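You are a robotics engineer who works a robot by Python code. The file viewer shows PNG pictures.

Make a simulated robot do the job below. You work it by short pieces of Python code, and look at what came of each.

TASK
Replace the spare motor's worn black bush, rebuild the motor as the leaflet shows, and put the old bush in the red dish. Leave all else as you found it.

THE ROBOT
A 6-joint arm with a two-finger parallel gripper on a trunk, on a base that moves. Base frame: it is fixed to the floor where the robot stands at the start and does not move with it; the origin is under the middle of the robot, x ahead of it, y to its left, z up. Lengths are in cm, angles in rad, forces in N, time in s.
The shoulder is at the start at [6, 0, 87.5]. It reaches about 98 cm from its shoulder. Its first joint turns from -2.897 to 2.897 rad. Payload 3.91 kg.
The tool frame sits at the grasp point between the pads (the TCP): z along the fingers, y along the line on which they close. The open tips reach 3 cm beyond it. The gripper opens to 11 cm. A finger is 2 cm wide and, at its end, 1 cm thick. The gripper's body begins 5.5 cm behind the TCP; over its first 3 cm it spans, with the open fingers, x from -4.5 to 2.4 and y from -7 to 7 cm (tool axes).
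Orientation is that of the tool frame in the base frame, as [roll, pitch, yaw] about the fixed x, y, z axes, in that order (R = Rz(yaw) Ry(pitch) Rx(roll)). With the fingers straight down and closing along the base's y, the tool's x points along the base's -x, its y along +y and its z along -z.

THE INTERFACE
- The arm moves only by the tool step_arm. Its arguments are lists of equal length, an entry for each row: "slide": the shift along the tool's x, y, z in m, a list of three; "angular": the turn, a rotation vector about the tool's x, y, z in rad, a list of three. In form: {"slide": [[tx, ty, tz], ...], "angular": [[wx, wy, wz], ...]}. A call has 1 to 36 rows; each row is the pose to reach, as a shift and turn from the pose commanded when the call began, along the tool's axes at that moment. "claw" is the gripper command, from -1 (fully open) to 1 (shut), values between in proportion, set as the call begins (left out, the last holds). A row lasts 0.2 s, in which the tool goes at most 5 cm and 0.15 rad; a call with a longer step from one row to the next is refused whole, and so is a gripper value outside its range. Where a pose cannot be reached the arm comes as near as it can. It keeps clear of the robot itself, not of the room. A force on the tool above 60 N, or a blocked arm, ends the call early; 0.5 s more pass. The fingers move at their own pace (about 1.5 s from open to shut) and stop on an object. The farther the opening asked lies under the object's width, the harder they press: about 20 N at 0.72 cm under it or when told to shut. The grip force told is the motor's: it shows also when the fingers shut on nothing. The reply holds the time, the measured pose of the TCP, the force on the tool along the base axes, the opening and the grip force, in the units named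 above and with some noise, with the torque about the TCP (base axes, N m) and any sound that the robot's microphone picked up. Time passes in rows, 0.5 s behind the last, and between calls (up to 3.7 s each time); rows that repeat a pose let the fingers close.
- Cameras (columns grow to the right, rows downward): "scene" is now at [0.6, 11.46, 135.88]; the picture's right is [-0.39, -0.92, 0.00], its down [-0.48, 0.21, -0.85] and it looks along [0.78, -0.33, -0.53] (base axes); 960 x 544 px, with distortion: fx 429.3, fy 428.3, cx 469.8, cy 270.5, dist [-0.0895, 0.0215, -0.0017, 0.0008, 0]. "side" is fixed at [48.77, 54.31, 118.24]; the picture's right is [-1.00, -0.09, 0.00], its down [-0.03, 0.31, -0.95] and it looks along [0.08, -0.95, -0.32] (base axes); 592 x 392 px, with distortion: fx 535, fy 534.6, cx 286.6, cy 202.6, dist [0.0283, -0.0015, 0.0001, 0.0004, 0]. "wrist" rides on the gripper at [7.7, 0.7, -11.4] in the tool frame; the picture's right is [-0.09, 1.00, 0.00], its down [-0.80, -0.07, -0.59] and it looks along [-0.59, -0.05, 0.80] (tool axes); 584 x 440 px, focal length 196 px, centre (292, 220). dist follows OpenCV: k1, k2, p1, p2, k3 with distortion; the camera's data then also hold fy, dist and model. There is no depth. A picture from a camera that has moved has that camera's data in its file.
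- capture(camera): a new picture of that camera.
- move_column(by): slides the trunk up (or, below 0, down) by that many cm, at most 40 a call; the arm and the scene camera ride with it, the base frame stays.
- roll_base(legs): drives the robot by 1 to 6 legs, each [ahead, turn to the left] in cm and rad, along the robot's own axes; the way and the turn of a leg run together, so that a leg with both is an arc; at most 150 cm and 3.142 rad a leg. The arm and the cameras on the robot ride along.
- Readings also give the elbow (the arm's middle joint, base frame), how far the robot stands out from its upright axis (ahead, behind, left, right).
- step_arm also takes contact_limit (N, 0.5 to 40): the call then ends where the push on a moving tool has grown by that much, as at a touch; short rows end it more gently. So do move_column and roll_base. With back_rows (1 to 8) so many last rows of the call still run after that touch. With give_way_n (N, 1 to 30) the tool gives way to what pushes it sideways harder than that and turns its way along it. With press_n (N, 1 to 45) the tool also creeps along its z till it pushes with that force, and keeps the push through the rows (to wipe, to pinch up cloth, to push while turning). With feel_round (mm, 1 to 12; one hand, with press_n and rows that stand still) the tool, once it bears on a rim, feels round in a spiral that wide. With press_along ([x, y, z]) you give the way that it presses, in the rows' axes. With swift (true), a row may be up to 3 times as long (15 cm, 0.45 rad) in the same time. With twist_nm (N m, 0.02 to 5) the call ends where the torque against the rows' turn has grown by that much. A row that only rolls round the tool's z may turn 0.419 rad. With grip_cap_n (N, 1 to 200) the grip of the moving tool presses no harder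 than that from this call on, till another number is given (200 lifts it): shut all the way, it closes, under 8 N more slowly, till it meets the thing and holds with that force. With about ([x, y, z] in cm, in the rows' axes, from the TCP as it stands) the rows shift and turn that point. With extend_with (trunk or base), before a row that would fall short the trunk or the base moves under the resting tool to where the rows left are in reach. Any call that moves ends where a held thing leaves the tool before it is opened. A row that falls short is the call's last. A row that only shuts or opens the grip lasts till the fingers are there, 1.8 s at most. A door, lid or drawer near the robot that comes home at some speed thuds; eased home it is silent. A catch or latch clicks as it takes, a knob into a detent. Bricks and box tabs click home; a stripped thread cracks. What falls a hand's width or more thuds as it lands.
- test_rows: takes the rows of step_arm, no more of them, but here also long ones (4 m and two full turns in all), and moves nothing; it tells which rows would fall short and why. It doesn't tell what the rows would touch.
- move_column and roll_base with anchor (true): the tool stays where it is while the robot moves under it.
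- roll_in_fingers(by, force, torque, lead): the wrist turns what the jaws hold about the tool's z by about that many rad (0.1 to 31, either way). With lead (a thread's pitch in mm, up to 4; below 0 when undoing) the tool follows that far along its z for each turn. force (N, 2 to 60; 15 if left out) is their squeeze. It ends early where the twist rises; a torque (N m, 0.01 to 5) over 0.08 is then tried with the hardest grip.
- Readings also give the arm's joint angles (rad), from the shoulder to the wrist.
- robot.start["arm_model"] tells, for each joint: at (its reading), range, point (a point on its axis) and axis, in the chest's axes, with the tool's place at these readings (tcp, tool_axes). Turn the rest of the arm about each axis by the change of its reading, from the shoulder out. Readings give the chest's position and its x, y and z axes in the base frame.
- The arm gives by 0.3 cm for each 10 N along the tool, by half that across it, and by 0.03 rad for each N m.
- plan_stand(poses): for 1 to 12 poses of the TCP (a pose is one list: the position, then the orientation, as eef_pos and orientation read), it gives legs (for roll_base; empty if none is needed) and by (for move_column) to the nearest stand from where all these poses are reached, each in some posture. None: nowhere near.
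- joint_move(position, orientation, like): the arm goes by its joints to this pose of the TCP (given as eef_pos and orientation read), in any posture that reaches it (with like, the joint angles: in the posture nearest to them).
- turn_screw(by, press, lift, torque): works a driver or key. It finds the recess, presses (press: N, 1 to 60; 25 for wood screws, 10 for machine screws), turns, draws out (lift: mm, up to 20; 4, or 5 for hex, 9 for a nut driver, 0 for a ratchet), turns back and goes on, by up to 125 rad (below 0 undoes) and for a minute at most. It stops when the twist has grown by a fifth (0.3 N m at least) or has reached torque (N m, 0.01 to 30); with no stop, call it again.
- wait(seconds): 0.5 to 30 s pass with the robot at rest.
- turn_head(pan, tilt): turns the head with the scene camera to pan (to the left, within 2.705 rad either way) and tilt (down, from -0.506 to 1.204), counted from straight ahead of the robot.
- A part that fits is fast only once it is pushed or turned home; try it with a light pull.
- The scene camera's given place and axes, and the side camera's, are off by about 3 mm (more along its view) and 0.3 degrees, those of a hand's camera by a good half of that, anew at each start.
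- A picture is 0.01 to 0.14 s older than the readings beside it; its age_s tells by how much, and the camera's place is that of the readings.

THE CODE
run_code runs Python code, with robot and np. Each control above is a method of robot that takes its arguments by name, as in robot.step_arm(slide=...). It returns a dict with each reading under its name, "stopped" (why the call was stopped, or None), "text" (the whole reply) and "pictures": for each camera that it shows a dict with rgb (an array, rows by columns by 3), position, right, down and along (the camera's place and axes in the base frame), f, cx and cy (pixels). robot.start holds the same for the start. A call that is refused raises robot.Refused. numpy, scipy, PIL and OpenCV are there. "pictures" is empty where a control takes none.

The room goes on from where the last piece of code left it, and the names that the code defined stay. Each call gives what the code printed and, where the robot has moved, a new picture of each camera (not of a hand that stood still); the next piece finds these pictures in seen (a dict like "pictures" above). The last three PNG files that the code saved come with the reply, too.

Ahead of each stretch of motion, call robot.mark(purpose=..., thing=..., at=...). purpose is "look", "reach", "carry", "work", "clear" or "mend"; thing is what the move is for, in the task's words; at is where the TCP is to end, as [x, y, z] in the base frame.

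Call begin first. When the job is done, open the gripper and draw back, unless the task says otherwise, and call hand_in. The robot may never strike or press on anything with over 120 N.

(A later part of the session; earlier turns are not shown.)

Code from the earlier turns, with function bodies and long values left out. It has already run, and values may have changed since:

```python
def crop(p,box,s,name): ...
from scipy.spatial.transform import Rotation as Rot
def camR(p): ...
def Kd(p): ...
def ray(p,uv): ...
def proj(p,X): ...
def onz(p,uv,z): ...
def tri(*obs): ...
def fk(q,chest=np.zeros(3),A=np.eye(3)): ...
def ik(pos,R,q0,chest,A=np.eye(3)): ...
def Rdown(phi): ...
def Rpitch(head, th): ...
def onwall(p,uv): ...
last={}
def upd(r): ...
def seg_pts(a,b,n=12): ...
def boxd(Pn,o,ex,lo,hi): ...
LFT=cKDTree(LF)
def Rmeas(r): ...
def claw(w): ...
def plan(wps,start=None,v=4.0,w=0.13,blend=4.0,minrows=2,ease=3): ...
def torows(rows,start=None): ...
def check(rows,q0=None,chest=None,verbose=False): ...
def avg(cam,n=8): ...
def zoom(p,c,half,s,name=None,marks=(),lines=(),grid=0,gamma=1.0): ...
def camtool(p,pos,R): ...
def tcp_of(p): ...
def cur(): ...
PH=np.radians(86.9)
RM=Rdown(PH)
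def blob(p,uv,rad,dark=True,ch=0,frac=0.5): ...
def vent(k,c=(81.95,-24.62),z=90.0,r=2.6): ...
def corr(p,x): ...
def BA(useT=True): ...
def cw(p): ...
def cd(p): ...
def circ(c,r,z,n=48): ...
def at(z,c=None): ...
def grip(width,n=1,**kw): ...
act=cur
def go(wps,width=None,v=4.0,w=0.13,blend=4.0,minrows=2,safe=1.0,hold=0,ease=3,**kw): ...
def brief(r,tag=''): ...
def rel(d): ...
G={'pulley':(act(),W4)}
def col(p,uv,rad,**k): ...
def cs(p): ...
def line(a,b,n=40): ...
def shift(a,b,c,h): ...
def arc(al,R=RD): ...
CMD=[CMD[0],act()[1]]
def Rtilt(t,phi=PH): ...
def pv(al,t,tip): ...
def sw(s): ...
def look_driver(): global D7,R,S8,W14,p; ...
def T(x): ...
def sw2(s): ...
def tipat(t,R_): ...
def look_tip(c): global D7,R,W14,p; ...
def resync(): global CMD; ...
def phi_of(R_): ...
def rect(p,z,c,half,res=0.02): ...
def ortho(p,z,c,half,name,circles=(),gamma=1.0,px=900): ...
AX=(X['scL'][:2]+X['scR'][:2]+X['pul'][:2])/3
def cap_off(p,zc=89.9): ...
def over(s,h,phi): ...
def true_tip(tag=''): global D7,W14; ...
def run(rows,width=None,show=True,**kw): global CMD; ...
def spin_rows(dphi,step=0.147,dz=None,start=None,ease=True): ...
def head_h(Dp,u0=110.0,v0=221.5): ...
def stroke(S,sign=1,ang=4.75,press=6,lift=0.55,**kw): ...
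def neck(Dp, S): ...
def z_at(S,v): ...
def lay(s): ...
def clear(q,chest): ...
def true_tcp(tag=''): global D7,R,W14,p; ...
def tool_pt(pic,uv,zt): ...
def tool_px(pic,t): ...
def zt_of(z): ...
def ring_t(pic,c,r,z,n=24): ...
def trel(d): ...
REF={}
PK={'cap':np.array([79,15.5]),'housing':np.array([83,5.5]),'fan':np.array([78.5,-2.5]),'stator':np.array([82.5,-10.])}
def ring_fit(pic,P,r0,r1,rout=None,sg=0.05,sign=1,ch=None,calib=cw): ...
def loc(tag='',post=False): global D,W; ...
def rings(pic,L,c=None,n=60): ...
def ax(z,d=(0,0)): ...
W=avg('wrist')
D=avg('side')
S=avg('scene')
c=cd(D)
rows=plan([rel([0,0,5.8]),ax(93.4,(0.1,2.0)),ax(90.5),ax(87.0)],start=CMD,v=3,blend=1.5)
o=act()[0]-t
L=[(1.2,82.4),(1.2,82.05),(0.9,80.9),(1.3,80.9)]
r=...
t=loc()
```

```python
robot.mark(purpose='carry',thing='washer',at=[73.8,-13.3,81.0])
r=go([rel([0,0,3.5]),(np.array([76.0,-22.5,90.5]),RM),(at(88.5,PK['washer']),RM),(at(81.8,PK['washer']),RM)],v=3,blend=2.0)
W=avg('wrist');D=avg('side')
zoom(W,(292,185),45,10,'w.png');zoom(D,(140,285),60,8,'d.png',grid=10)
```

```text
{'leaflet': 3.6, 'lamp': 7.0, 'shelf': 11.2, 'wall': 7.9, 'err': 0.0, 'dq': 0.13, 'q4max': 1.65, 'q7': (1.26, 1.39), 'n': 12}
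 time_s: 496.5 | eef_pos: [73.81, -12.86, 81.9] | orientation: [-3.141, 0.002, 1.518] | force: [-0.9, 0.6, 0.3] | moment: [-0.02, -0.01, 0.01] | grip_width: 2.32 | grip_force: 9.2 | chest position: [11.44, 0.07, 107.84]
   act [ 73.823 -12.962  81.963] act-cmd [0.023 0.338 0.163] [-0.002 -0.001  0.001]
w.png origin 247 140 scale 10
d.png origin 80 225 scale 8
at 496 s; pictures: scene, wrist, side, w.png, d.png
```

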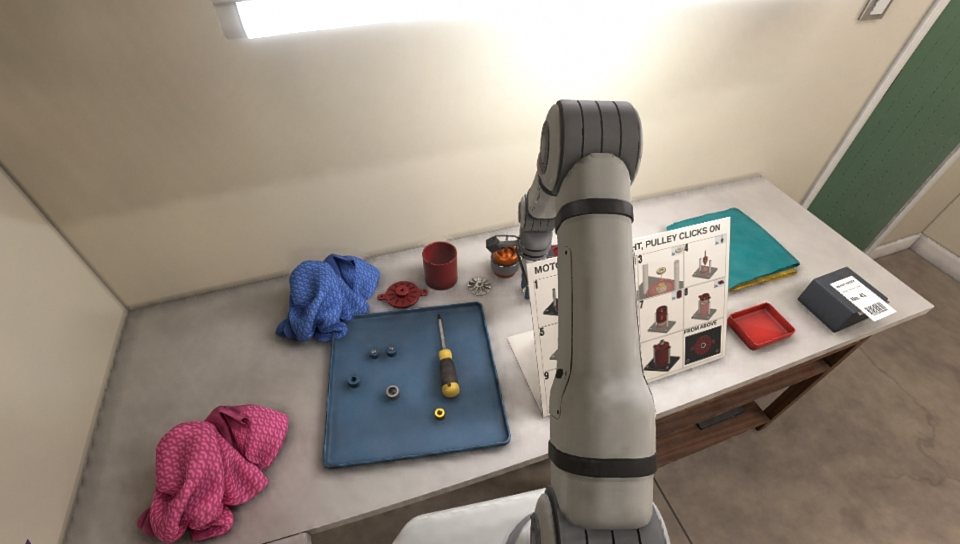

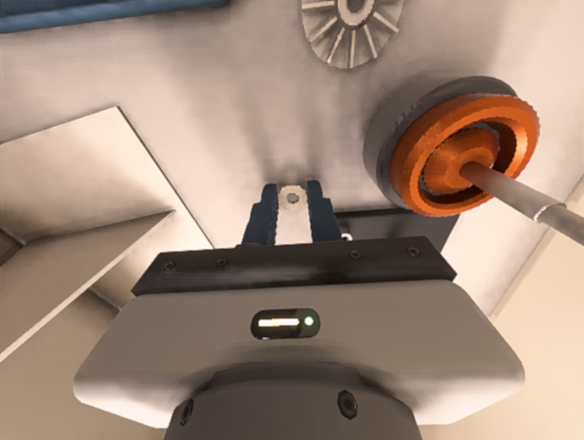

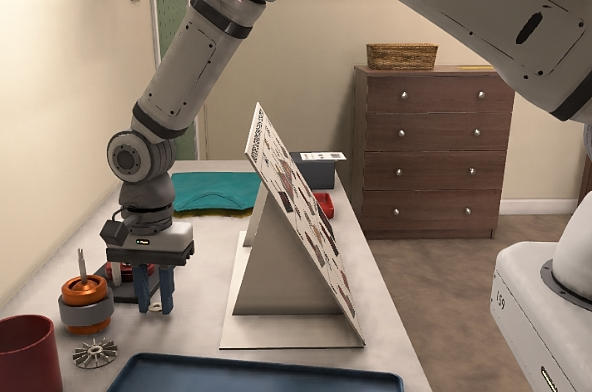

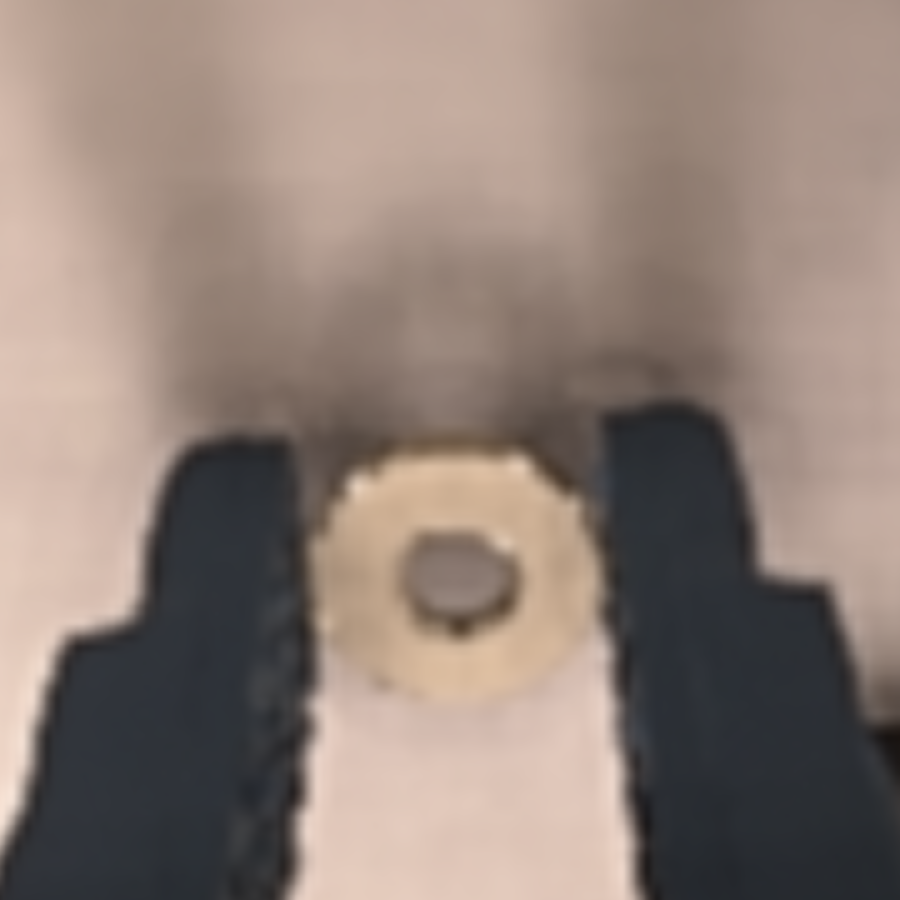

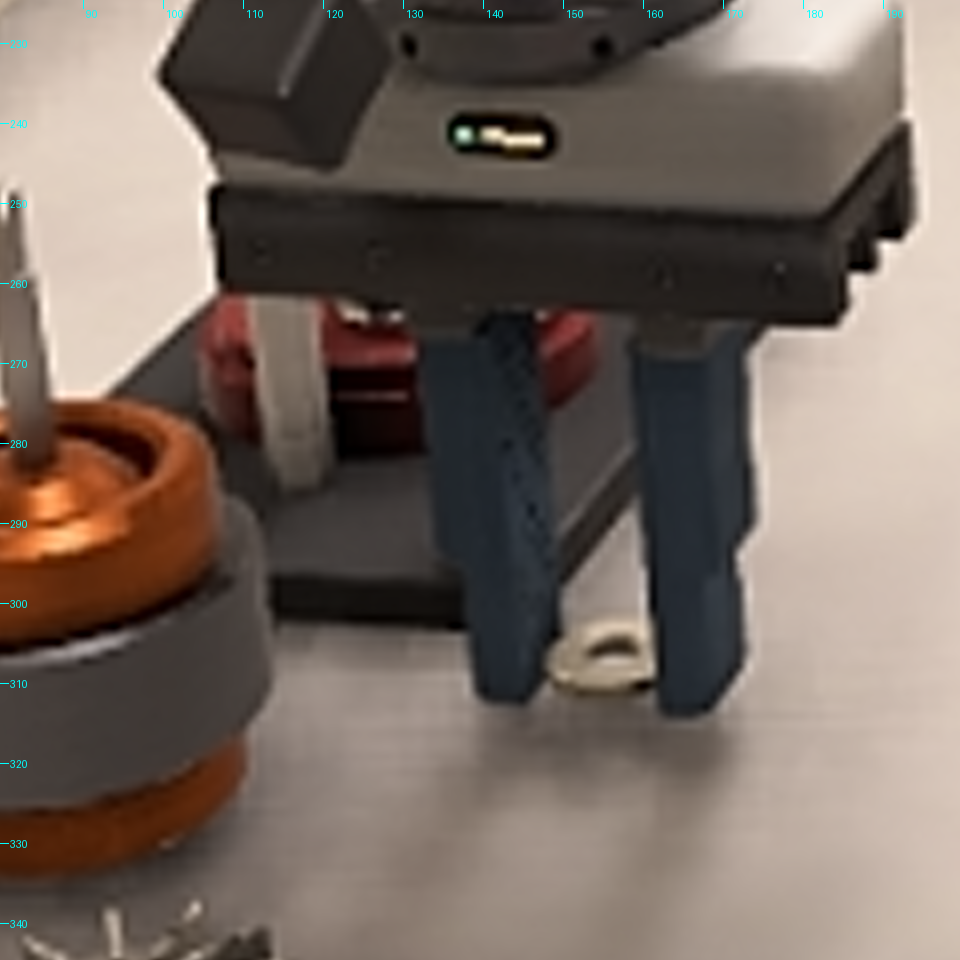

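```python
r=go([rel([0,0,-1.1])],v=0.2,ease=1,contact_limit=2.5)
G['washer_park']=(act(),avg('wrist'),list(CMD))
robot.mark(purpose='clear',thing='washer',at=[73.8,-13.3,85])
grip(3.1,grip_cap_n=200)
W=avg('wrist');zoom(W,(292,190),35,12,'w0.png')
robot.mark(purpose='reach',thing='worn black bush',at=[82.0,-24.6,84.1])
r=go([(at(88.5,PK['washer']),RM),(np.array([76.0,-22.8,90.5]),RM),ax(89.5),ax(86.5)],v=3,blend=2.0)
t=loc();REF['bush_hover']=(W,D,t.copy())
o=act()[0]-t
L=[(0.9,82.05),(0.42,82.05),(1.3,80.95)]
zoom(W,(292,178),30,15,'w.png',grid=10,lines=rings(cw(W),L,AX+o[:2],n=30),gamma=0.6)
zoom(D,(127,255),25,18,'d.png',grid=10,lines=rings(cd(D),L,n=24))
```

```text
{'leaflet': 3.4, 'lamp': 7.4, 'shelf': 12.5, 'wall': 14.7, 'err': 0.0, 'dq': 0.0, 'q4max': 1.64, 'q7': (1.39, 1.39), 'n': 7}
 time_s: 498.4 | eef_pos: [73.7, -13.11, 80.96] | orientation: [-3.141, 0.002, 1.518] | force: [0.1, 0.1, 1.9] | moment: [0.02, -0.02, 0.01] | grip_width: 2.32 | grip_force: 8.5 | chest position: [11.44, 0.07, 107.84] | stopped in row 7: the force on the tool changed by as much as was asked; the commanded pose now lies on the row's line, as far along as the tool got
   act [ 73.804 -13.104  80.96 ] act-cmd [0.004 0.196 0.26 ] [-0.004  0.001  0.002]
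   cmd on line [ 73.8   -13.3    80.962]
 time_s: 500.1 | eef_pos: [73.74, -13.1, 80.96] | orientation: [-3.141, 0.002, 1.518] | force: [-0.5, 0.3, 1.4] | mean force: [-0.28, 0.13, 0.95] | moment: [0.0, 0.0, 0.0] | grip_width: 3.09 | grip_force: 0.1 | chest position: [11.45, 0.07, 107.84]
   at [ 73.851 -13.099  80.967]
w0.png origin 257 155 scale 12
{'leaflet': 3.5, 'lamp': 7.0, 'shelf': 11.1, 'wall': 7.9, 'err': 0.0, 'dq': 0.13, 'q4max': 1.65, 'q7': (1.25, 1.39), 'n': 12}
 time_s: 502.8 | eef_pos: [81.95, -24.52, 86.26] | orientation: [-3.141, 0.002, 1.518] | force: [-0.4, -0.9, 0.3] | moment: [-0.02, 0.01, 0.0] | grip_width: 3.1 | grip_force: 0.1 | chest position: [11.45, 0.08, 107.84]
   act [ 82.055 -24.791  86.337] act-cmd [ 0.099  0.055 -0.163] [-0.003  0.     0.002]
 tcp [ 82.048 -24.65   86.337] off [ 0.007 -0.141] 0.903 cmd [ 81.956 -24.846  86.5  ]
w.png origin 262 148 scale 15
d.png origin 102 230 scale 18
at 503 s; pictures: scene, wrist, side, w0.png, w.png, d.png
```

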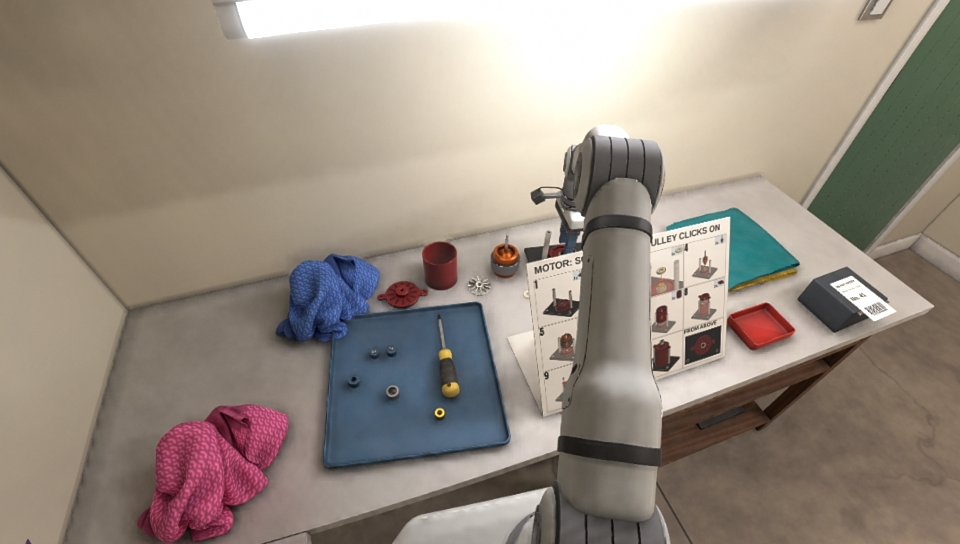

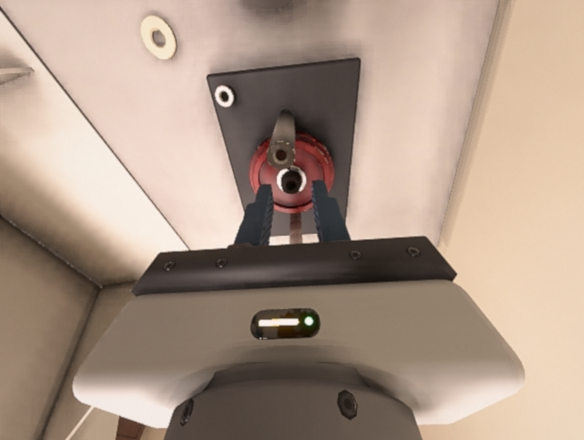

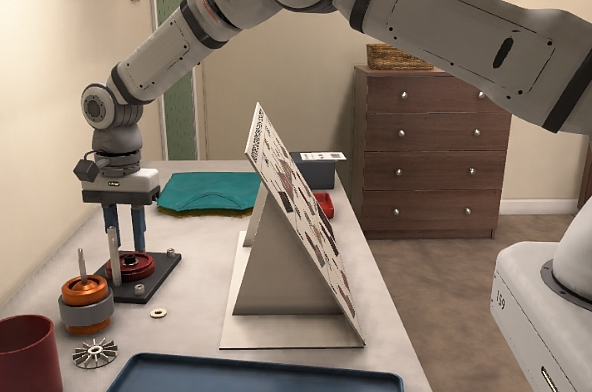

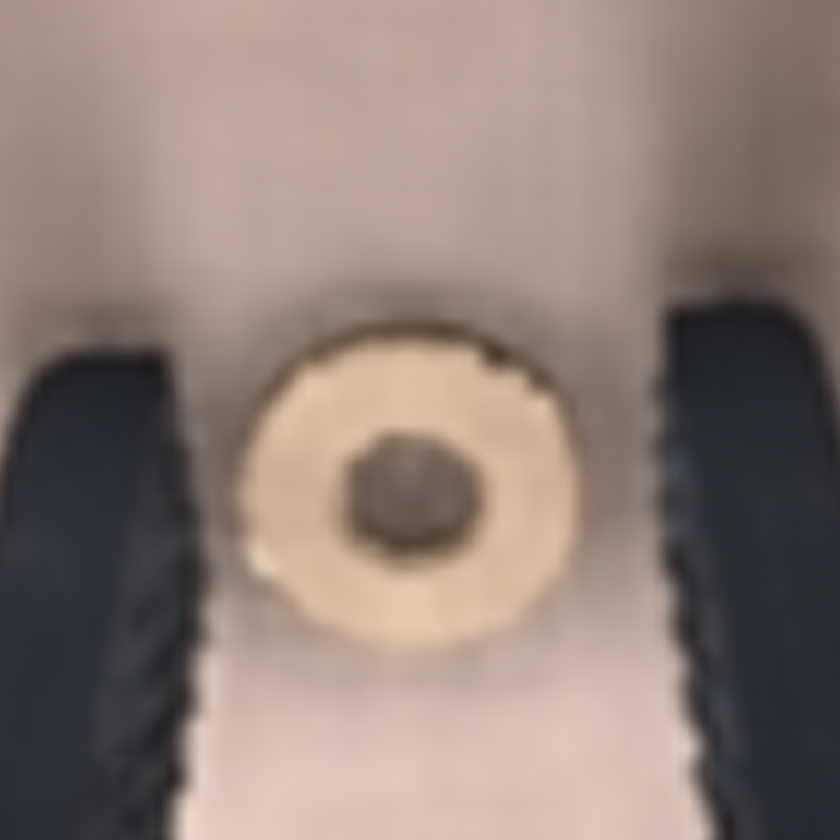

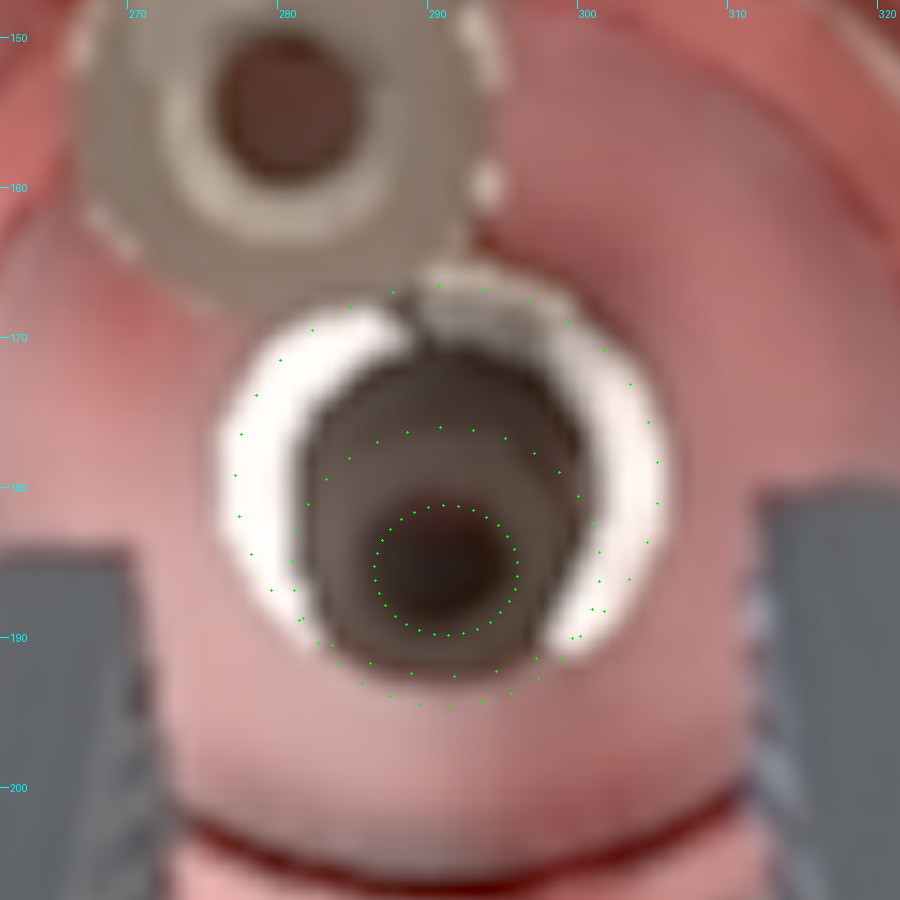

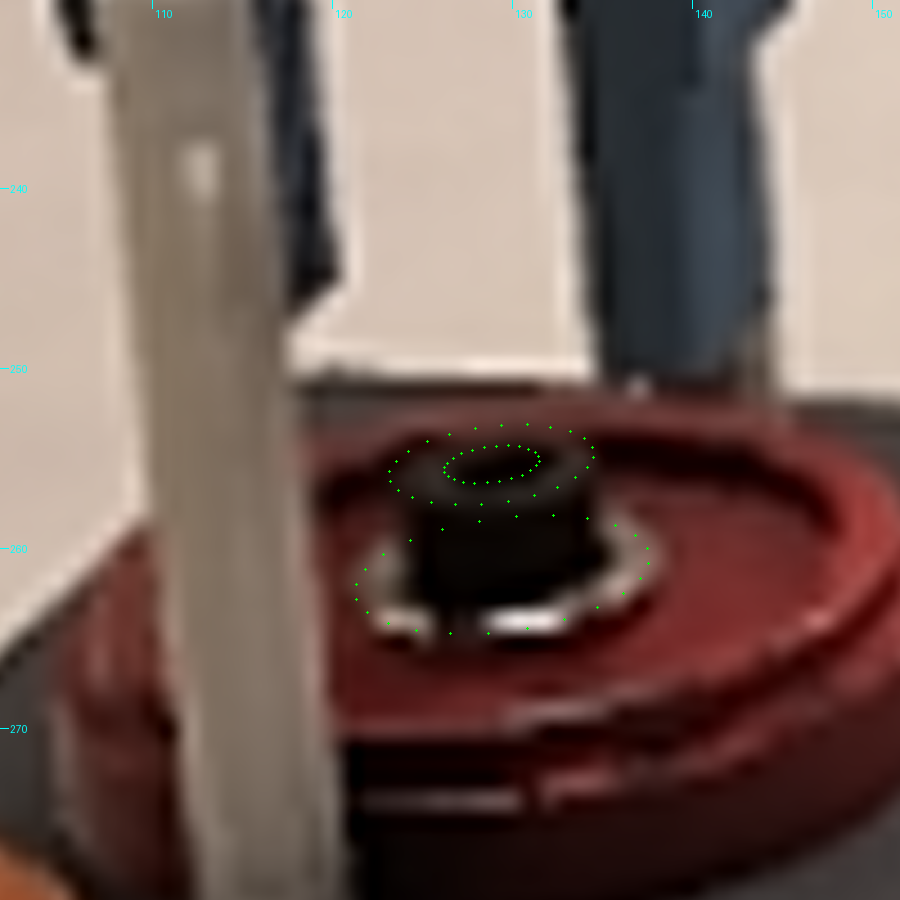

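```python
r=go([ax(84.2)],v=0.5,ease=2,width=2.6,contact_limit=4)
t=loc()
assert not r['stopped']
r=grip(0)
t=loc()
G['bush']=(act(),W,list(CMD),t.copy());REF['bush_grip']=(W,D,t.copy())
zoom(W,(292,190),30,15,'w0.png',gamma=0.6)
robot.mark(purpose='carry',thing='worn black bush',at=[52.7,-60.4,82])
r=go([rel([0,0,2.2])],v=0.3,ease=2,contact_limit=12)
t=loc();REF['bush_up']=(W,D,t.copy())
zoom(W,(292,180),30,15,'w.png',gamma=0.6,grid=10);zoom(D,(127,252),25,18,'d.png',grid=10,gamma=0.8)
```

```text
{'leaflet': 6.6, 'lamp': 11.5, 'shelf': 17.1, 'wall': 7.9, 'err': 0.0, 'dq': 0.01, 'q4max': 1.13, 'q7': (1.26, 1.26), 'n': 7}
 time_s: 504.5 | eef_pos: [81.8, -24.63, 84.08] | orientation: [-3.141, 0.002, 1.518] | force: [0.0, -1.0, -0.7] | moment: [-0.03, 0.0, 0.04] | grip_width: 2.61 | grip_force: 0.0 | chest position: [11.46, 0.07, 107.84]
   act [ 81.827 -24.703  84.124] act-cmd [-0.129  0.142 -0.076] [-0.003  0.002  0.   ]
 tcp [ 81.843 -24.668  84.124] off [-0.016 -0.035] 0.885 cmd [ 81.956 -24.846  84.2  ]
 time_s: 505.3 | eef_pos: [81.83, -24.62, 84.03] | orientation: [-3.14, 0.002, 1.518] | force: [-0.5, 0.8, 0.4] | mean force: [0.19, 0.35, -0.01] | moment: [0.0, 0.01, -0.02] | grip_width: 1.72 | grip_force: 19.8 | chest position: [11.46, 0.07, 107.84]
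   at [ 81.863 -24.692  84.074]
 tcp [ 81.895 -24.671  84.074] off [-0.032 -0.021] 0.88 cmd [ 81.956 -24.846  84.2  ]
w0.png origin 262 160 scale 15
{'leaflet': 6.7, 'lamp': 11.4, 'shelf': 17.1, 'wall': 7.9, 'err': 0.0, 'dq': 0.0, 'q4max': 1.13, 'q7': (1.26, 1.26), 'n': 9}
 time_s: 507.4 | eef_pos: [81.87, -24.68, 86.32] | orientation: [-3.14, 0.002, 1.518] | force: [-0.6, 0.5, -0.5] | moment: [-0.02, 0.01, 0.02] | grip_width: 1.72 | grip_force: 20.1 | chest position: [11.46, 0.06, 107.84]
   act [ 81.844 -24.583  86.409] act-cmd [-0.112  0.262  0.009] [-0.004  0.001  0.001]
 tcp [ 81.865 -24.649  86.409] off [-0.021  0.066] 0.911 cmd [ 81.956 -24.846  86.4  ]
w.png origin 262 150 scale 15
d.png origin 102 227 scale 18
at 507 s; pictures: scene, wrist, side, w0.png, w.png, d.png
```

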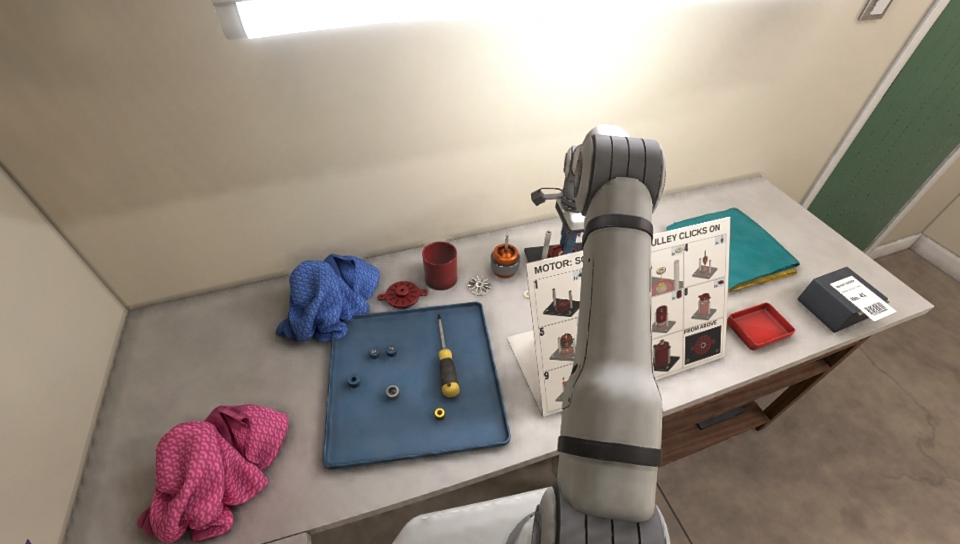

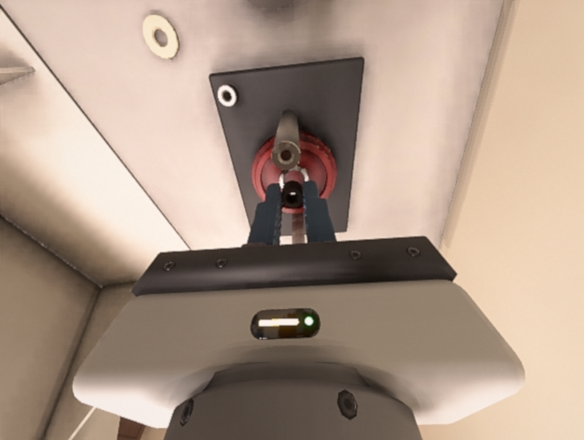

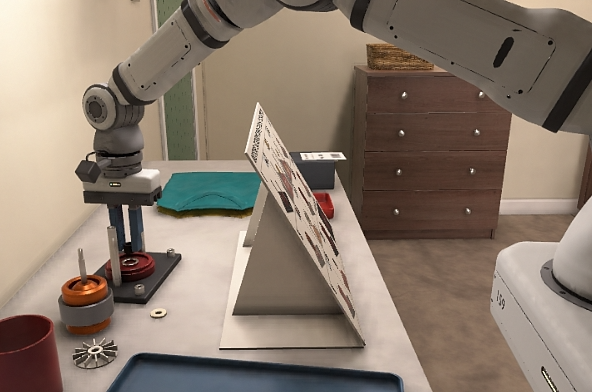

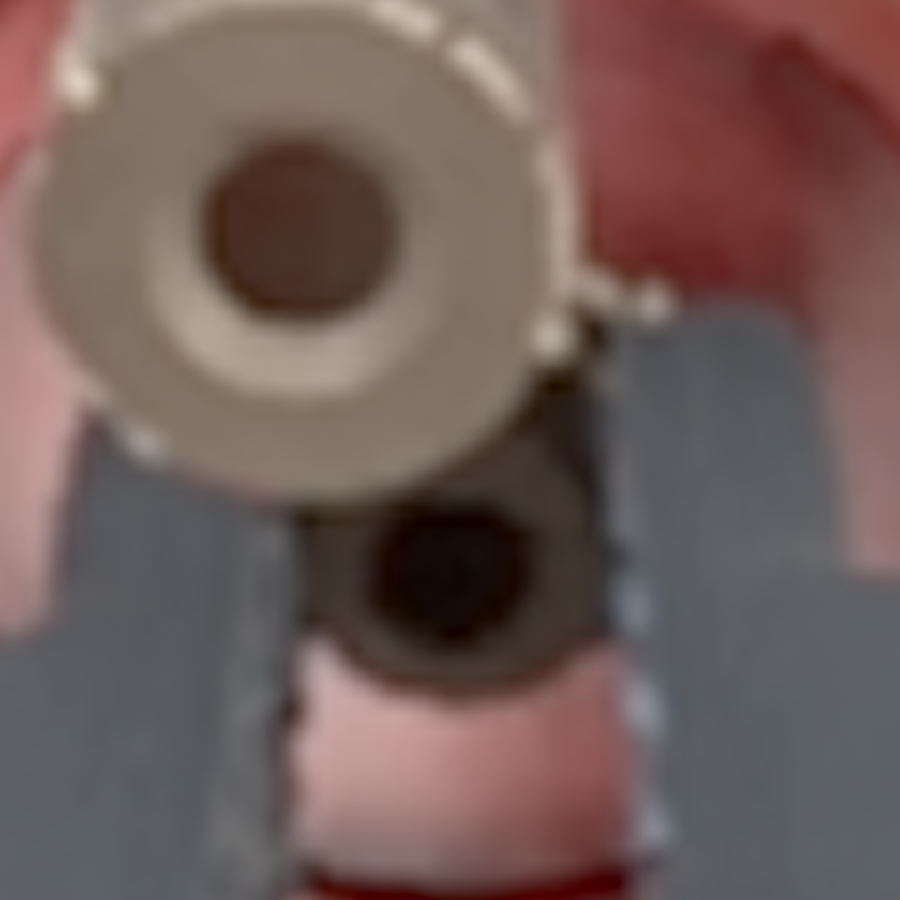

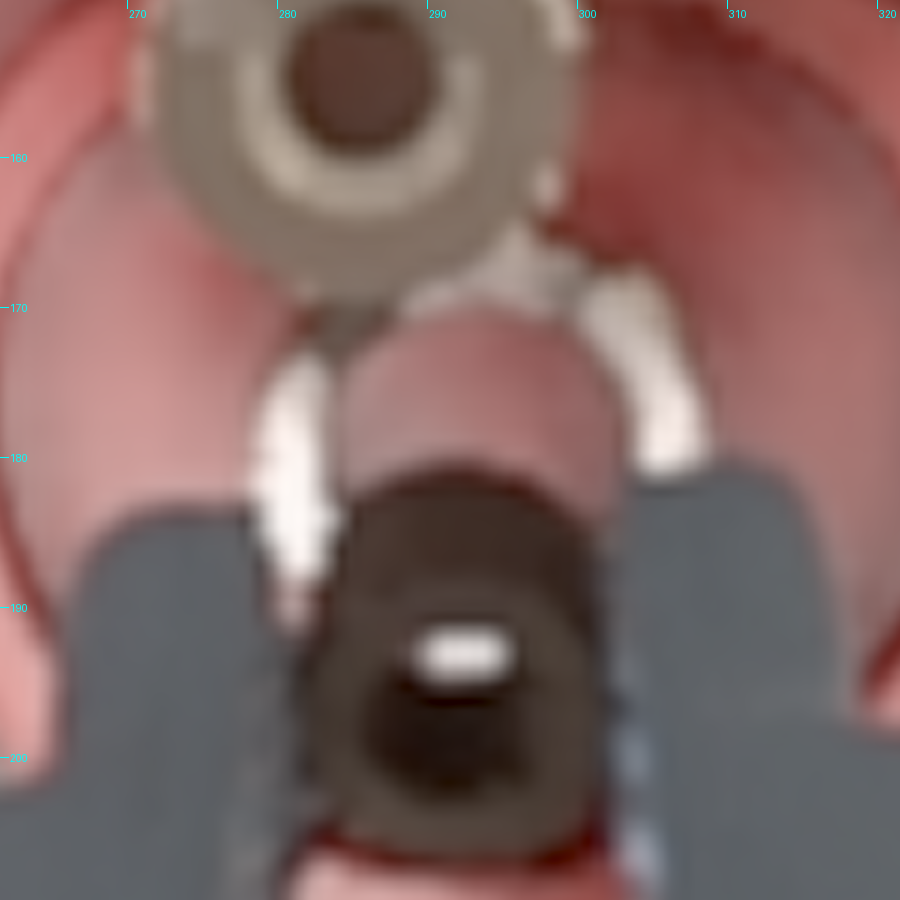

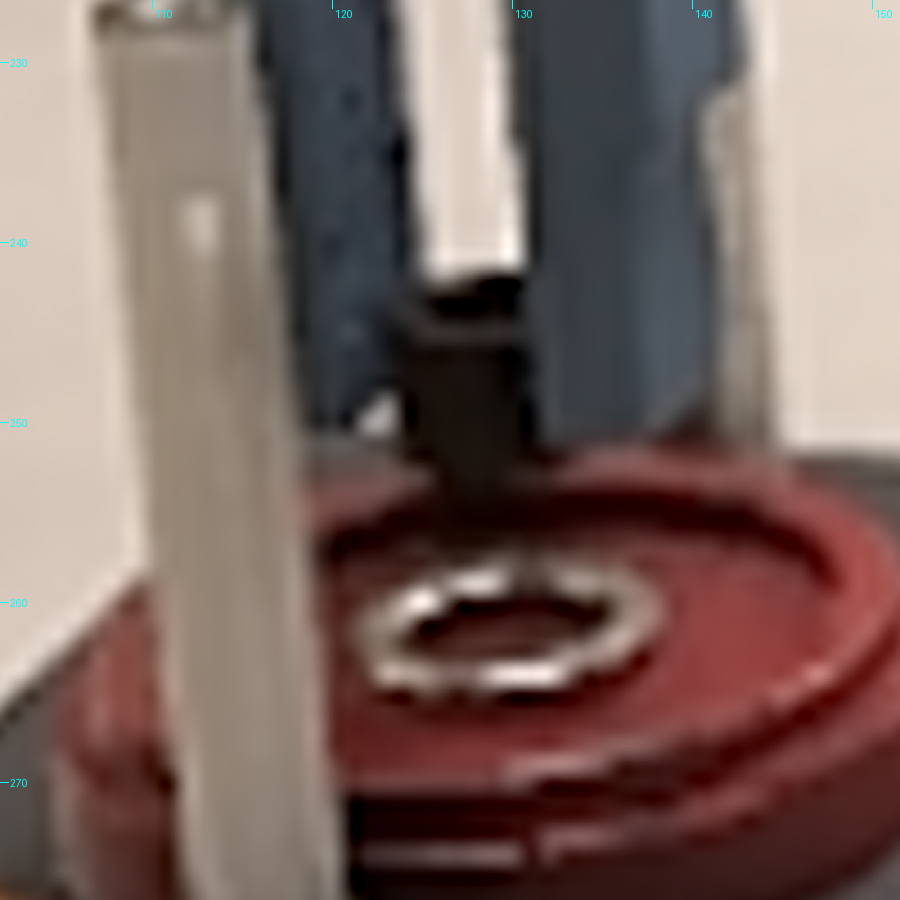

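```python
DI=np.array([52.7,-60.4])
for ph in (0.2,0.5,0.84,1.2):
    Rd=Rdown(ph)
    for mid in ([(np.array([79,-29,101.]),RM),(np.array([66,-54,103.]),Rd)],[(np.array([79,-29,99.]),RM),(np.array([70,-52,100.]),Rdown((ph+PH)/2 if PH<3 else ph))]):
        wps=[rel([0,0,7.5])]+mid+[(at(94,DI+[0.5,-0.3]),Rd),(at(84.5,DI),Rd)]
        print(ph,check(plan(wps,start=CMD,v=4.5,blend=4)))
print(PH)
```

```text
0.2 {'leaflet': 1.7, 'lamp': 8.4, 'shelf': 13.7, 'wall': 7.9, 'err': 0.0, 'dq': 0.09, 'q4max': 1.13, 'q7': (1.18, 2.08), 'n': 23}
0.2 {'leaflet': 0.2, 'lamp': 9.3, 'shelf': 13.9, 'wall': 7.9, 'err': 0.0, 'dq': 0.1, 'q4max': 1.13, 'q7': (1.2, 1.91), 'n': 19}
0.5 {'leaflet': 0.9, 'lamp': 8.5, 'shelf': 13.7, 'wall': 7.9, 'err': 0.0, 'dq': 0.08, 'q4max': 1.13, 'q7': (1.19, 1.79), 'n': 20}
0.5 {'leaflet': 0.5, 'lamp': 9.3, 'shelf': 13.9, 'wall': 7.9, 'err': 0.0, 'dq': 0.1, 'q4max': 1.13, 'q7': (1.2, 1.61), 'n': 18}
0.84 {'leaflet': 0.4, 'lamp': 8.6, 'shelf': 13.7, 'wall': 7.9, 'err': 0.0, 'dq': 0.09, 'q4max': 1.13, 'q7': (1.18, 1.44), 'n': 19}
0.84 {'leaflet': 0.9, 'lamp': 9.3, 'shelf': 13.9, 'wall': 7.9, 'err': 0.0, 'dq': 0.1, 'q4max': 1.13, 'q7': (1.18, 1.27), 'n': 18}
1.2 {'leaflet': 1.0, 'lamp': 8.6, 'shelf': 13.7, 'wall': 7.9, 'err': 0.0, 'dq': 0.09, 'q4max': 1.13, 'q7': (0.9, 1.26), 'n': 19}
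1.2 {'leaflet': 1.2, 'lamp': 9.3, 'shelf': 13.9, 'wall': 7.9, 'err': 0.0, 'dq': 0.1, 'q4max': 1.13, 'q7': (0.9, 1.26), 'n': 18}
1.5166911199830724
at 507 s; pictures: none, as the robot has not moved
```

```python
Rd=Rdown(0.3)
for x1,y1,z1,x2,y2,z2 in [(78,-32,102,67,-59,102),(77,-36,103,66,-60,103),(76,-45,104,64,-62,102),(76,-48,103,66,-61,100),(77,-46,105,64,-61,104)]:
    wps=[rel([0,0,8.5]),(np.array([x1,y1,z1]),Rdown(1.2)),(np.array([x2,y2,z2]),Rdown(0.55)),(at(93,DI+[0.5,-0.8]),Rd),(at(84.5,DI),Rd)]
    rows=plan(wps,start=CMD,v=4.5,blend=4);print((x1,y1,z1,x2,y2,z2),check(rows))
q=np.array(last['joint angles']);ch=np.array(last['chest position'])
for p_,R_ in rows:
    q,e=ik(p_,R_,q,ch);print(p_,clear(q,ch),np.round(q[[0,1,3,5,6]],2))
```

```text
(78, -32, 102, 67, -59, 102) {'leaflet': 3.4, 'lamp': 8.7, 'shelf': 14.0, 'wall': 7.9, 'err': 0.09, 'dq': 0.33, 'q4max': 1.13, 'q7': (1.25, 1.81), 'n': 19}
(77, -36, 103, 66, -60, 103) {'leaflet': 3.1, 'lamp': 9.1, 'shelf': 14.2, 'wall': 7.9, 'err': 0.31, 'dq': 0.32, 'q4max': 1.13, 'q7': (1.25, 1.81), 'n': 19}
(76, -45, 104, 64, -62, 102) {'leaflet': 3.4, 'lamp': 9.5, 'shelf': 14.6, 'wall': 7.9, 'err': 0.58, 'dq': 0.46, 'q4max': 1.13, 'q7': (1.25, 1.8), 'n': 20}
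(76, -48, 103, 66, -61, 100) {'leaflet': 3.7, 'lamp': 9.6, 'shelf': 14.7, 'wall': 7.9, 'err': 0.81, 'dq': 0.49, 'q4max': 1.13, 'q7': (1.25, 1.81), 'n': 21}
(77, -46, 105, 64, -61, 104) {'leaflet': 3.1, 'lamp': 9.5, 'shelf': 14.7, 'wall': 7.9, 'err': 0.5, 'dq': 0.35, 'q4max': 1.13, 'q7': (1.25, 1.81), 'n': 20}
[ 81.956 -24.846  87.596] {'leaflet': 8.6, 'lamp': 11.0, 'shelf': 16.6, 'wall': 7.9} [0.37 1.03 1.13 0.99 1.26]
[ 81.956 -24.846  90.287] {'leaflet': 10.3, 'lamp': 10.2, 'shelf': 15.6, 'wall': 7.9} [0.37 0.99 1.12 1.03 1.26]
[ 81.791 -25.55   94.011] {'leaflet': 12.1, 'lamp': 9.5, 'shelf': 14.7, 'wall': 8.1} [0.38 0.95 1.1  1.09 1.25]
[ 81.117 -28.427  96.61 ] {'leaflet': 11.1, 'lamp': 9.8, 'shelf': 14.8, 'wall': 9.1} [0.42 0.93 1.05 1.15 1.26]
[ 80.189 -32.387  98.501] {'leaflet': 10.1, 'lamp': 10.7, 'shelf': 15.5, 'wall': 10.6} [0.48 0.94 0.98 1.22 1.26]
[ 79.262 -36.346 100.391] {'leaflet': 9.4, 'lamp': 11.2, 'shelf': 16.7, 'wall': 12.1} [0.53 0.97 0.88 1.29 1.26]
[ 78.334 -40.306 102.281] {'leaflet': 9.0, 'lamp': 11.6, 'shelf': 17.8, 'wall': 13.5} [0.59 1.02 0.74 1.39 1.27]
[ 77.31  -44.209 104.051] {'leaflet': 8.5, 'lamp': 11.8, 'shelf': 17.1, 'wall': 15.1} [0.64 1.1  0.53 1.52 1.28]
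[ 75.493 -47.65  104.824] {'leaflet': 6.5, 'lamp': 10.7, 'shelf': 16.4, 'wall': 17.6} [0.69 1.17 0.35 1.62 1.33]
[ 72.953 -50.67  104.689] {'leaflet': 4.3, 'lamp': 10.4, 'shelf': 16.5, 'wall': 20.7} [0.74 1.18 0.34 1.62 1.4 ]
[ 70.362 -53.659 104.489] {'leaflet': 3.1, 'lamp': 10.5, 'shelf': 16.7, 'wall': 22.8} [0.79 1.22 0.26 1.66 1.48]
[ 67.771 -56.649 104.29 ] {'leaflet': 3.8, 'lamp': 10.7, 'shelf': 16.9, 'wall': 25.1} [0.85 1.26 0.2  1.68 1.56]
[ 65.15  -59.482 103.93 ] {'leaflet': 5.6, 'lamp': 11.2, 'shelf': 17.4, 'wall': 27.6} [0.9  1.26 0.2  1.67 1.64]
[ 62.27  -60.933 102.156] {'leaflet': 6.9, 'lamp': 13.3, 'shelf': 19.4, 'wall': 30.0} [0.94 1.36 0.04 1.74 1.69]
[ 59.147 -61.09   99.057] {'leaflet': 6.8, 'lamp': 17.1, 'shelf': 23.0, 'wall': 32.9} [ 0.97  1.56 -0.31  1.89  1.73]
[ 56.005 -61.148  95.857] {'leaflet': 6.7, 'lamp': 21.2, 'shelf': 27.0, 'wall': 35.8} [ 1.01  1.69 -0.49  1.94  1.77]
[ 53.669 -61.073  92.306] {'leaflet': 6.3, 'lamp': 25.3, 'shelf': 31.1, 'wall': 38.0} [ 1.04  1.79 -0.61  1.96  1.81]
[ 52.927 -60.764  88.363] {'leaflet': 5.5, 'lamp': 29.2, 'shelf': 35.1, 'wall': 38.7} [ 1.04  1.87 -0.66  1.93  1.8 ]
[ 52.77  -60.512  85.689] {'leaflet': 5.0, 'lamp': 31.8, 'shelf': 37.6, 'wall': 38.8} [ 1.04  1.92 -0.68  1.9   1.8 ]
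[ 52.7 -60.4  84.5] {'leaflet': 4.7, 'lamp': 32.9, 'shelf': 38.8, 'wall': 38.9} [ 1.04  1.94 -0.68  1.88  1.8 ]
at 507 s; pictures: none, as the robot has not moved
```

```python
def Rlean(phi,t,az):
    """fingers leaning by t toward azimuth az"""
    axv=np.array([np.sin(az),-np.cos(az),0]);return Rot.from_rotvec(axv*t).as_matrix()@Rdown(phi)
print(Rlean(0,0.3,0)[:,2])
def evalp(rows):
    q=np.array(last['joint angles']);ch=np.array(last['chest position']);m={};q4=9;em=0
    for p_,R_ in rows:
        q,e=ik(p_,R_,q,ch);c=clear(q,ch);q4=min(q4,q[3]);em=max(em,e)
        c['held']=float(LFT.query((p_+3.2*R_[:,2])[None])[0][0]-1.2)
        for k,v_ in c.items(): m[k]=min(m.get(k,99),v_)
    m['q4min']=round(q4,2);m['err']=round(em,2);m['n']=len(rows);return m
res=[]
for (a,b,c_) in [((76,-31,105),(66,-46,109),(56,-59,104)),((75,-33,104),(65,-50,108),(56,-60,102)),((76,-31,104),(67,-51,106),(57,-60,101)),((75,-30,106),(62,-44,110),(54,-58,104))]:
  for tl in (0,0.2,0.35):
    wps=[rel([0,0,8]),(np.array(a,float),Rlean(1.25,tl*0.6,-0.5)),(np.array(b,float),Rlean(0.85,tl,-0.8)),(np.array(c_,float),Rlean(0.45,tl*0.6,-1.0)),(at(92,DI+[0.3,-0.5]),Rd),(at(84.5,DI),Rd)]
    print(a,b,c_,tl,evalp(plan(wps,start=CMD,v=4.5,blend=4)))
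```

```text
[ 0.296  0.    -0.955]
(76, -31, 105) (66, -46, 109) (56, -59, 104) 0 {'leaflet': 0.6, 'lamp': 6.0, 'shelf': 12.0, 'wall': 7.9, 'held': 0.49203930500913273, 'q4min': np.float64(0.95), 'err': 0.0, 'n': 20}
(76, -31, 105) (66, -46, 109) (56, -59, 104) 0.2 {'leaflet': -0.1, 'lamp': 5.8, 'shelf': 11.5, 'wall': 7.9, 'held': 1.0481998357136038, 'q4min': np.float64(1.04), 'err': 0.0, 'n': 20}
(76, -31, 105) (66, -46, 109) (56, -59, 104) 0.35 {'leaflet': -0.4, 'lamp': 6.0, 'shelf': 11.6, 'wall': 7.9, 'held': 1.48362575152007, 'q4min': np.float64(1.04), 'err': 0.0, 'n': 20}
(75, -33, 104) (65, -50, 108) (56, -60, 102) 0 {'leaflet': -0.4, 'lamp': 7.0, 'shelf': 12.9, 'wall': 7.9, 'held': 1.8108494098671082, 'q4min': np.float64(0.91), 'err': 0.0, 'n': 20}
(75, -33, 104) (65, -50, 108) (56, -60, 102) 0.2 {'leaflet': -0.7, 'lamp': 6.7, 'shelf': 12.5, 'wall': 7.9, 'held': 2.4335204646437774, 'q4min': np.float64(1.03), 'err': 0.0, 'n': 20}
(75, -33, 104) (65, -50, 108) (56, -60, 102) 0.35 {'leaflet': -1.0, 'lamp': 6.9, 'shelf': 12.5, 'wall': 7.9, 'held': 2.888445837331962, 'q4min': np.float64(1.04), 'err': 0.0, 'n': 20}
(76, -31, 104) (67, -51, 106) (57, -60, 101) 0 {'leaflet': -0.6, 'lamp': 6.9, 'shelf': 12.8, 'wall': 7.9, 'held': 4.422844673971983, 'q4min': np.float64(0.86), 'err': 0.0, 'n': 19}
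(76, -31, 104) (67, -51, 106) (57, -60, 101) 0.2 {'leaflet': -0.6, 'lamp': 6.6, 'shelf': 12.3, 'wall': 7.9, 'held': 4.975273486053784, 'q4min': np.float64(1.03), 'err': 0.0, 'n': 19}
(76, -31, 104) (67, -51, 106) (57, -60, 101) 0.35 {'leaflet': 0.6, 'lamp': 6.7, 'shelf': 12.3, 'wall': 7.9, 'held': 5.094359035148829, 'q4min': np.float64(1.03), 'err': 0.0, 'n': 20}
(75, -30, 106) (62, -44, 110) (54, -58, 104) 0 {'leaflet': 1.1, 'lamp': 5.1, 'shelf': 11.0, 'wall': 7.9, 'held': 1.0549211888467058, 'q4min': np.float64(1.05), 'err': 0.0, 'n': 20}
(75, -30, 106) (62, -44, 110) (54, -58, 104) 0.2 {'leaflet': 0.2, 'lamp': 5.1, 'shelf': 10.8, 'wall': 7.9, 'held': 0.9146817599930055, 'q4min': np.float64(1.05), 'err': 0.0, 'n': 20}
(75, -30, 106) (62, -44, 110) (54, -58, 104) 0.35 {'leaflet': -0.3, 'lamp': 5.4, 'shelf': 11.1, 'wall': 7.9, 'held': 0.8214569777529583, 'q4min': np.float64(1.06), 'err': 0.0, 'n': 20}
at 507 s; pictures: none, as the robot has not moved
```

```python
FW=[5.8]
def clear(q,chest,detail=False):
    p,R,J=fk(q,chest); out={}
    z=R[:,2];x=R[:,0];y=R[:,1];f=FW[0]
    parts=[(seg_pts(J[1],J[3]),7.),(J[3][None],7.5),(seg_pts(J[3],J[5],20),5.3),(J[5][None],5.8),(seg_pts(J[5],p-12*z),4.8),(seg_pts(p-8.5*z-5*y-0.3*x,p-8.5*z+5*y-0.3*x),4.0),((p-12.5*z+8.7*x)[None],2.3),(np.vstack([seg_pts(p+2.4*z-f*y,p+2.4*z+f*y),seg_pts(p+2.4*z-f*y,p-5*z-f*y),seg_pts(p+2.4*z+f*y,p-5*z+f*y)]),1.4)]
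    Pn=np.vstack([a for a,b in parts]);rad=np.concatenate([np.full(len(a),b) for a,b in parts])
    dl=LFT.query(Pn)[0]-rad;out['leaflet']=np.min(dl)
    o=np.array([59.5,0.6,0]);ex=(0.993,0.118)
    out['lamp']=np.min(boxd(Pn,o,ex,[-0.5,-120,141.3],[6,29,150])-rad)
    out['shelf']=np.min(boxd(Pn,o,ex,[-0.5,-120,147.5],[40,90,170])-rad)
    out['wall']=np.min((np.array([97.77,-15.58,0])-Pn)@np.array([0.994,0.11,0])-rad)
    out={k:round(float(v),2) for k,v in out.items()}
    if detail: out['part']=int(np.concatenate([np.full(len(a),i) for i,(a,b) in enumerate(parts)])[np.argmin(dl)])
    return out
FW[0]=1.6
def show(rows):
    q=np.array(last['joint angles']);ch=np.array(last['chest position'])
    for p_,R_ in rows:
        q,e=ik(p_,R_,q,ch);print(p_,clear(q,ch,True),np.round(q[[0,1,3,5,6]],2),round(e,2))
def mk(v):
    return [rel([0,0,8]),(v[0:3],Rdown(v[9])),(v[3:6],Rdown(v[10])),(v[6:9],Rdown(v[11])),(at(91,DI+[0.2,-0.4]),Rdown(v[12])),(at(84.5,DI),Rdown(v[12]))]
v0=np.array([76,-38,104,68,-54,105,57,-62,100,1.2,0.6,0.3,0.3])
show(plan(mk(v0),start=CMD,v=4.5,blend=4))
```

```text
[ 81.956 -24.846  87.568] {'leaflet': 8.62, 'lamp': 11.02, 'shelf': 16.58, 'wall': 7.85, 'part': 2} [0.37 1.03 1.13 0.99 1.26] 0.0
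[ 81.956 -24.846  90.196] {'leaflet': 10.23, 'lamp': 10.22, 'shelf': 15.63, 'wall': 7.85, 'part': 2} [0.37 0.99 1.12 1.03 1.26] 0.0
[ 81.632 -25.56   93.862] {'leaflet': 11.94, 'lamp': 9.5, 'shelf': 14.62, 'wall': 8.25, 'part': 5} [0.38 0.94 1.11 1.09 1.25] 0.0
[ 80.492 -28.079  96.76 ] {'leaflet': 10.51, 'lamp': 9.53, 'shelf': 14.31, 'wall': 9.77, 'part': 5} [0.42 0.91 1.1  1.14 1.28] 0.0
[ 78.988 -31.401  99.184] {'leaflet': 9.18, 'lamp': 9.75, 'shelf': 14.52, 'wall': 11.76, 'part': 5} [0.47 0.89 1.07 1.18 1.31] 0.0
[ 77.483 -34.724 101.609] {'leaflet': 8.46, 'lamp': 9.16, 'shelf': 15.0, 'wall': 13.79, 'part': 5} [0.53 0.88 1.02 1.24 1.34] 0.0
[ 75.936 -38.058 103.513] {'leaflet': 8.07, 'lamp': 8.81, 'shelf': 14.84, 'wall': 15.89, 'part': 5} [0.58 0.88 0.97 1.29 1.37] 0.0
[ 74.29  -41.421 104.214] {'leaflet': 7.35, 'lamp': 9.03, 'shelf': 15.11, 'wall': 18.25, 'part': 5} [0.63 0.89 0.92 1.33 1.44] 0.0
[ 72.603 -44.794 104.425] {'leaflet': 6.47, 'lamp': 9.58, 'shelf': 15.71, 'wall': 20.09, 'part': 5} [0.68 0.92 0.86 1.36 1.51] 0.0
[ 70.916 -48.168 104.636] {'leaflet': 5.5, 'lamp': 10.13, 'shelf': 16.3, 'wall': 21.37, 'part': 7} [0.73 0.96 0.78 1.4  1.59] 0.0
[ 69.214 -51.533 104.83 ] {'leaflet': 4.62, 'lamp': 10.17, 'shelf': 16.37, 'wall': 22.77, 'part': 7} [0.78 1.01 0.68 1.45 1.67] 0.0
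[ 66.913 -54.549 104.396] {'leaflet': 5.13, 'lamp': 10.6, 'shelf': 16.8, 'wall': 24.88, 'part': 5} [0.83 1.05 0.62 1.48 1.73] 0.0
[ 63.773 -57.074 103.079] {'leaflet': 5.11, 'lamp': 12.04, 'shelf': 18.21, 'wall': 27.96, 'part': 5} [0.89 1.04 0.67 1.43 1.77] 0.0
[ 60.449 -59.492 101.568] {'leaflet': 6.49, 'lamp': 14.24, 'shelf': 20.25, 'wall': 31.28, 'part': 5} [0.95 1.04 0.71 1.39 1.8 ] 0.0
[ 57.444 -61.291  99.543] {'leaflet': 8.15, 'lamp': 17.22, 'shelf': 23.05, 'wall': 34.27, 'part': 5} [0.99 1.04 0.77 1.34 1.85] 0.0
[ 55.265 -61.492  96.192] {'leaflet': 8.28, 'lamp': 21.17, 'shelf': 26.71, 'wall': 36.46, 'part': 5} [1.02 1.02 0.89 1.23 1.82] 0.0
[ 53.567 -60.981  92.21 ] {'leaflet': 7.39, 'lamp': 23.52, 'shelf': 27.07, 'wall': 38.09, 'part': 5} [1.04 1.02 1.01 1.11 1.81] 0.0
[ 52.825 -60.634  88.284] {'leaflet': 6.11, 'lamp': 24.09, 'shelf': 27.78, 'wall': 38.79, 'part': 5} [1.04 1.05 1.06 1.03 1.8 ] 0.0
[ 52.736 -60.472  85.665] {'leaflet': 5.14, 'lamp': 24.56, 'shelf': 28.41, 'wall': 38.86, 'part': 5} [1.04 1.08 1.07 0.99 1.8 ] 0.0
[ 52.7 -60.4  84.5] {'leaflet': 4.73, 'lamp': 24.81, 'shelf': 28.73, 'wall': 38.89, 'part': 5} [1.04 1.1  1.07 0.97 1.8 ] 0.0
at 507 s; pictures: none, as the robot has not moved
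```

```python
c=cs(S);print([onz(c,uv,78.0) for uv in [(798,299),(836,331)]])
rows=plan(mk(v0),start=CMD,v=4.5,blend=4)
tr=robot.test_rows(**torows(rows,CMD));print(tr['text'][:400])
if 'short' not in tr['text'].split('.')[0] or 'no row' in tr['text'].lower():
    pass
```

```text
[array([ 58.8  , -77.638,  78.   ]), array([ 48.477, -79.786,  78.   ])]
every row is in reach
at 507 s; pictures: scene, wrist, side
```

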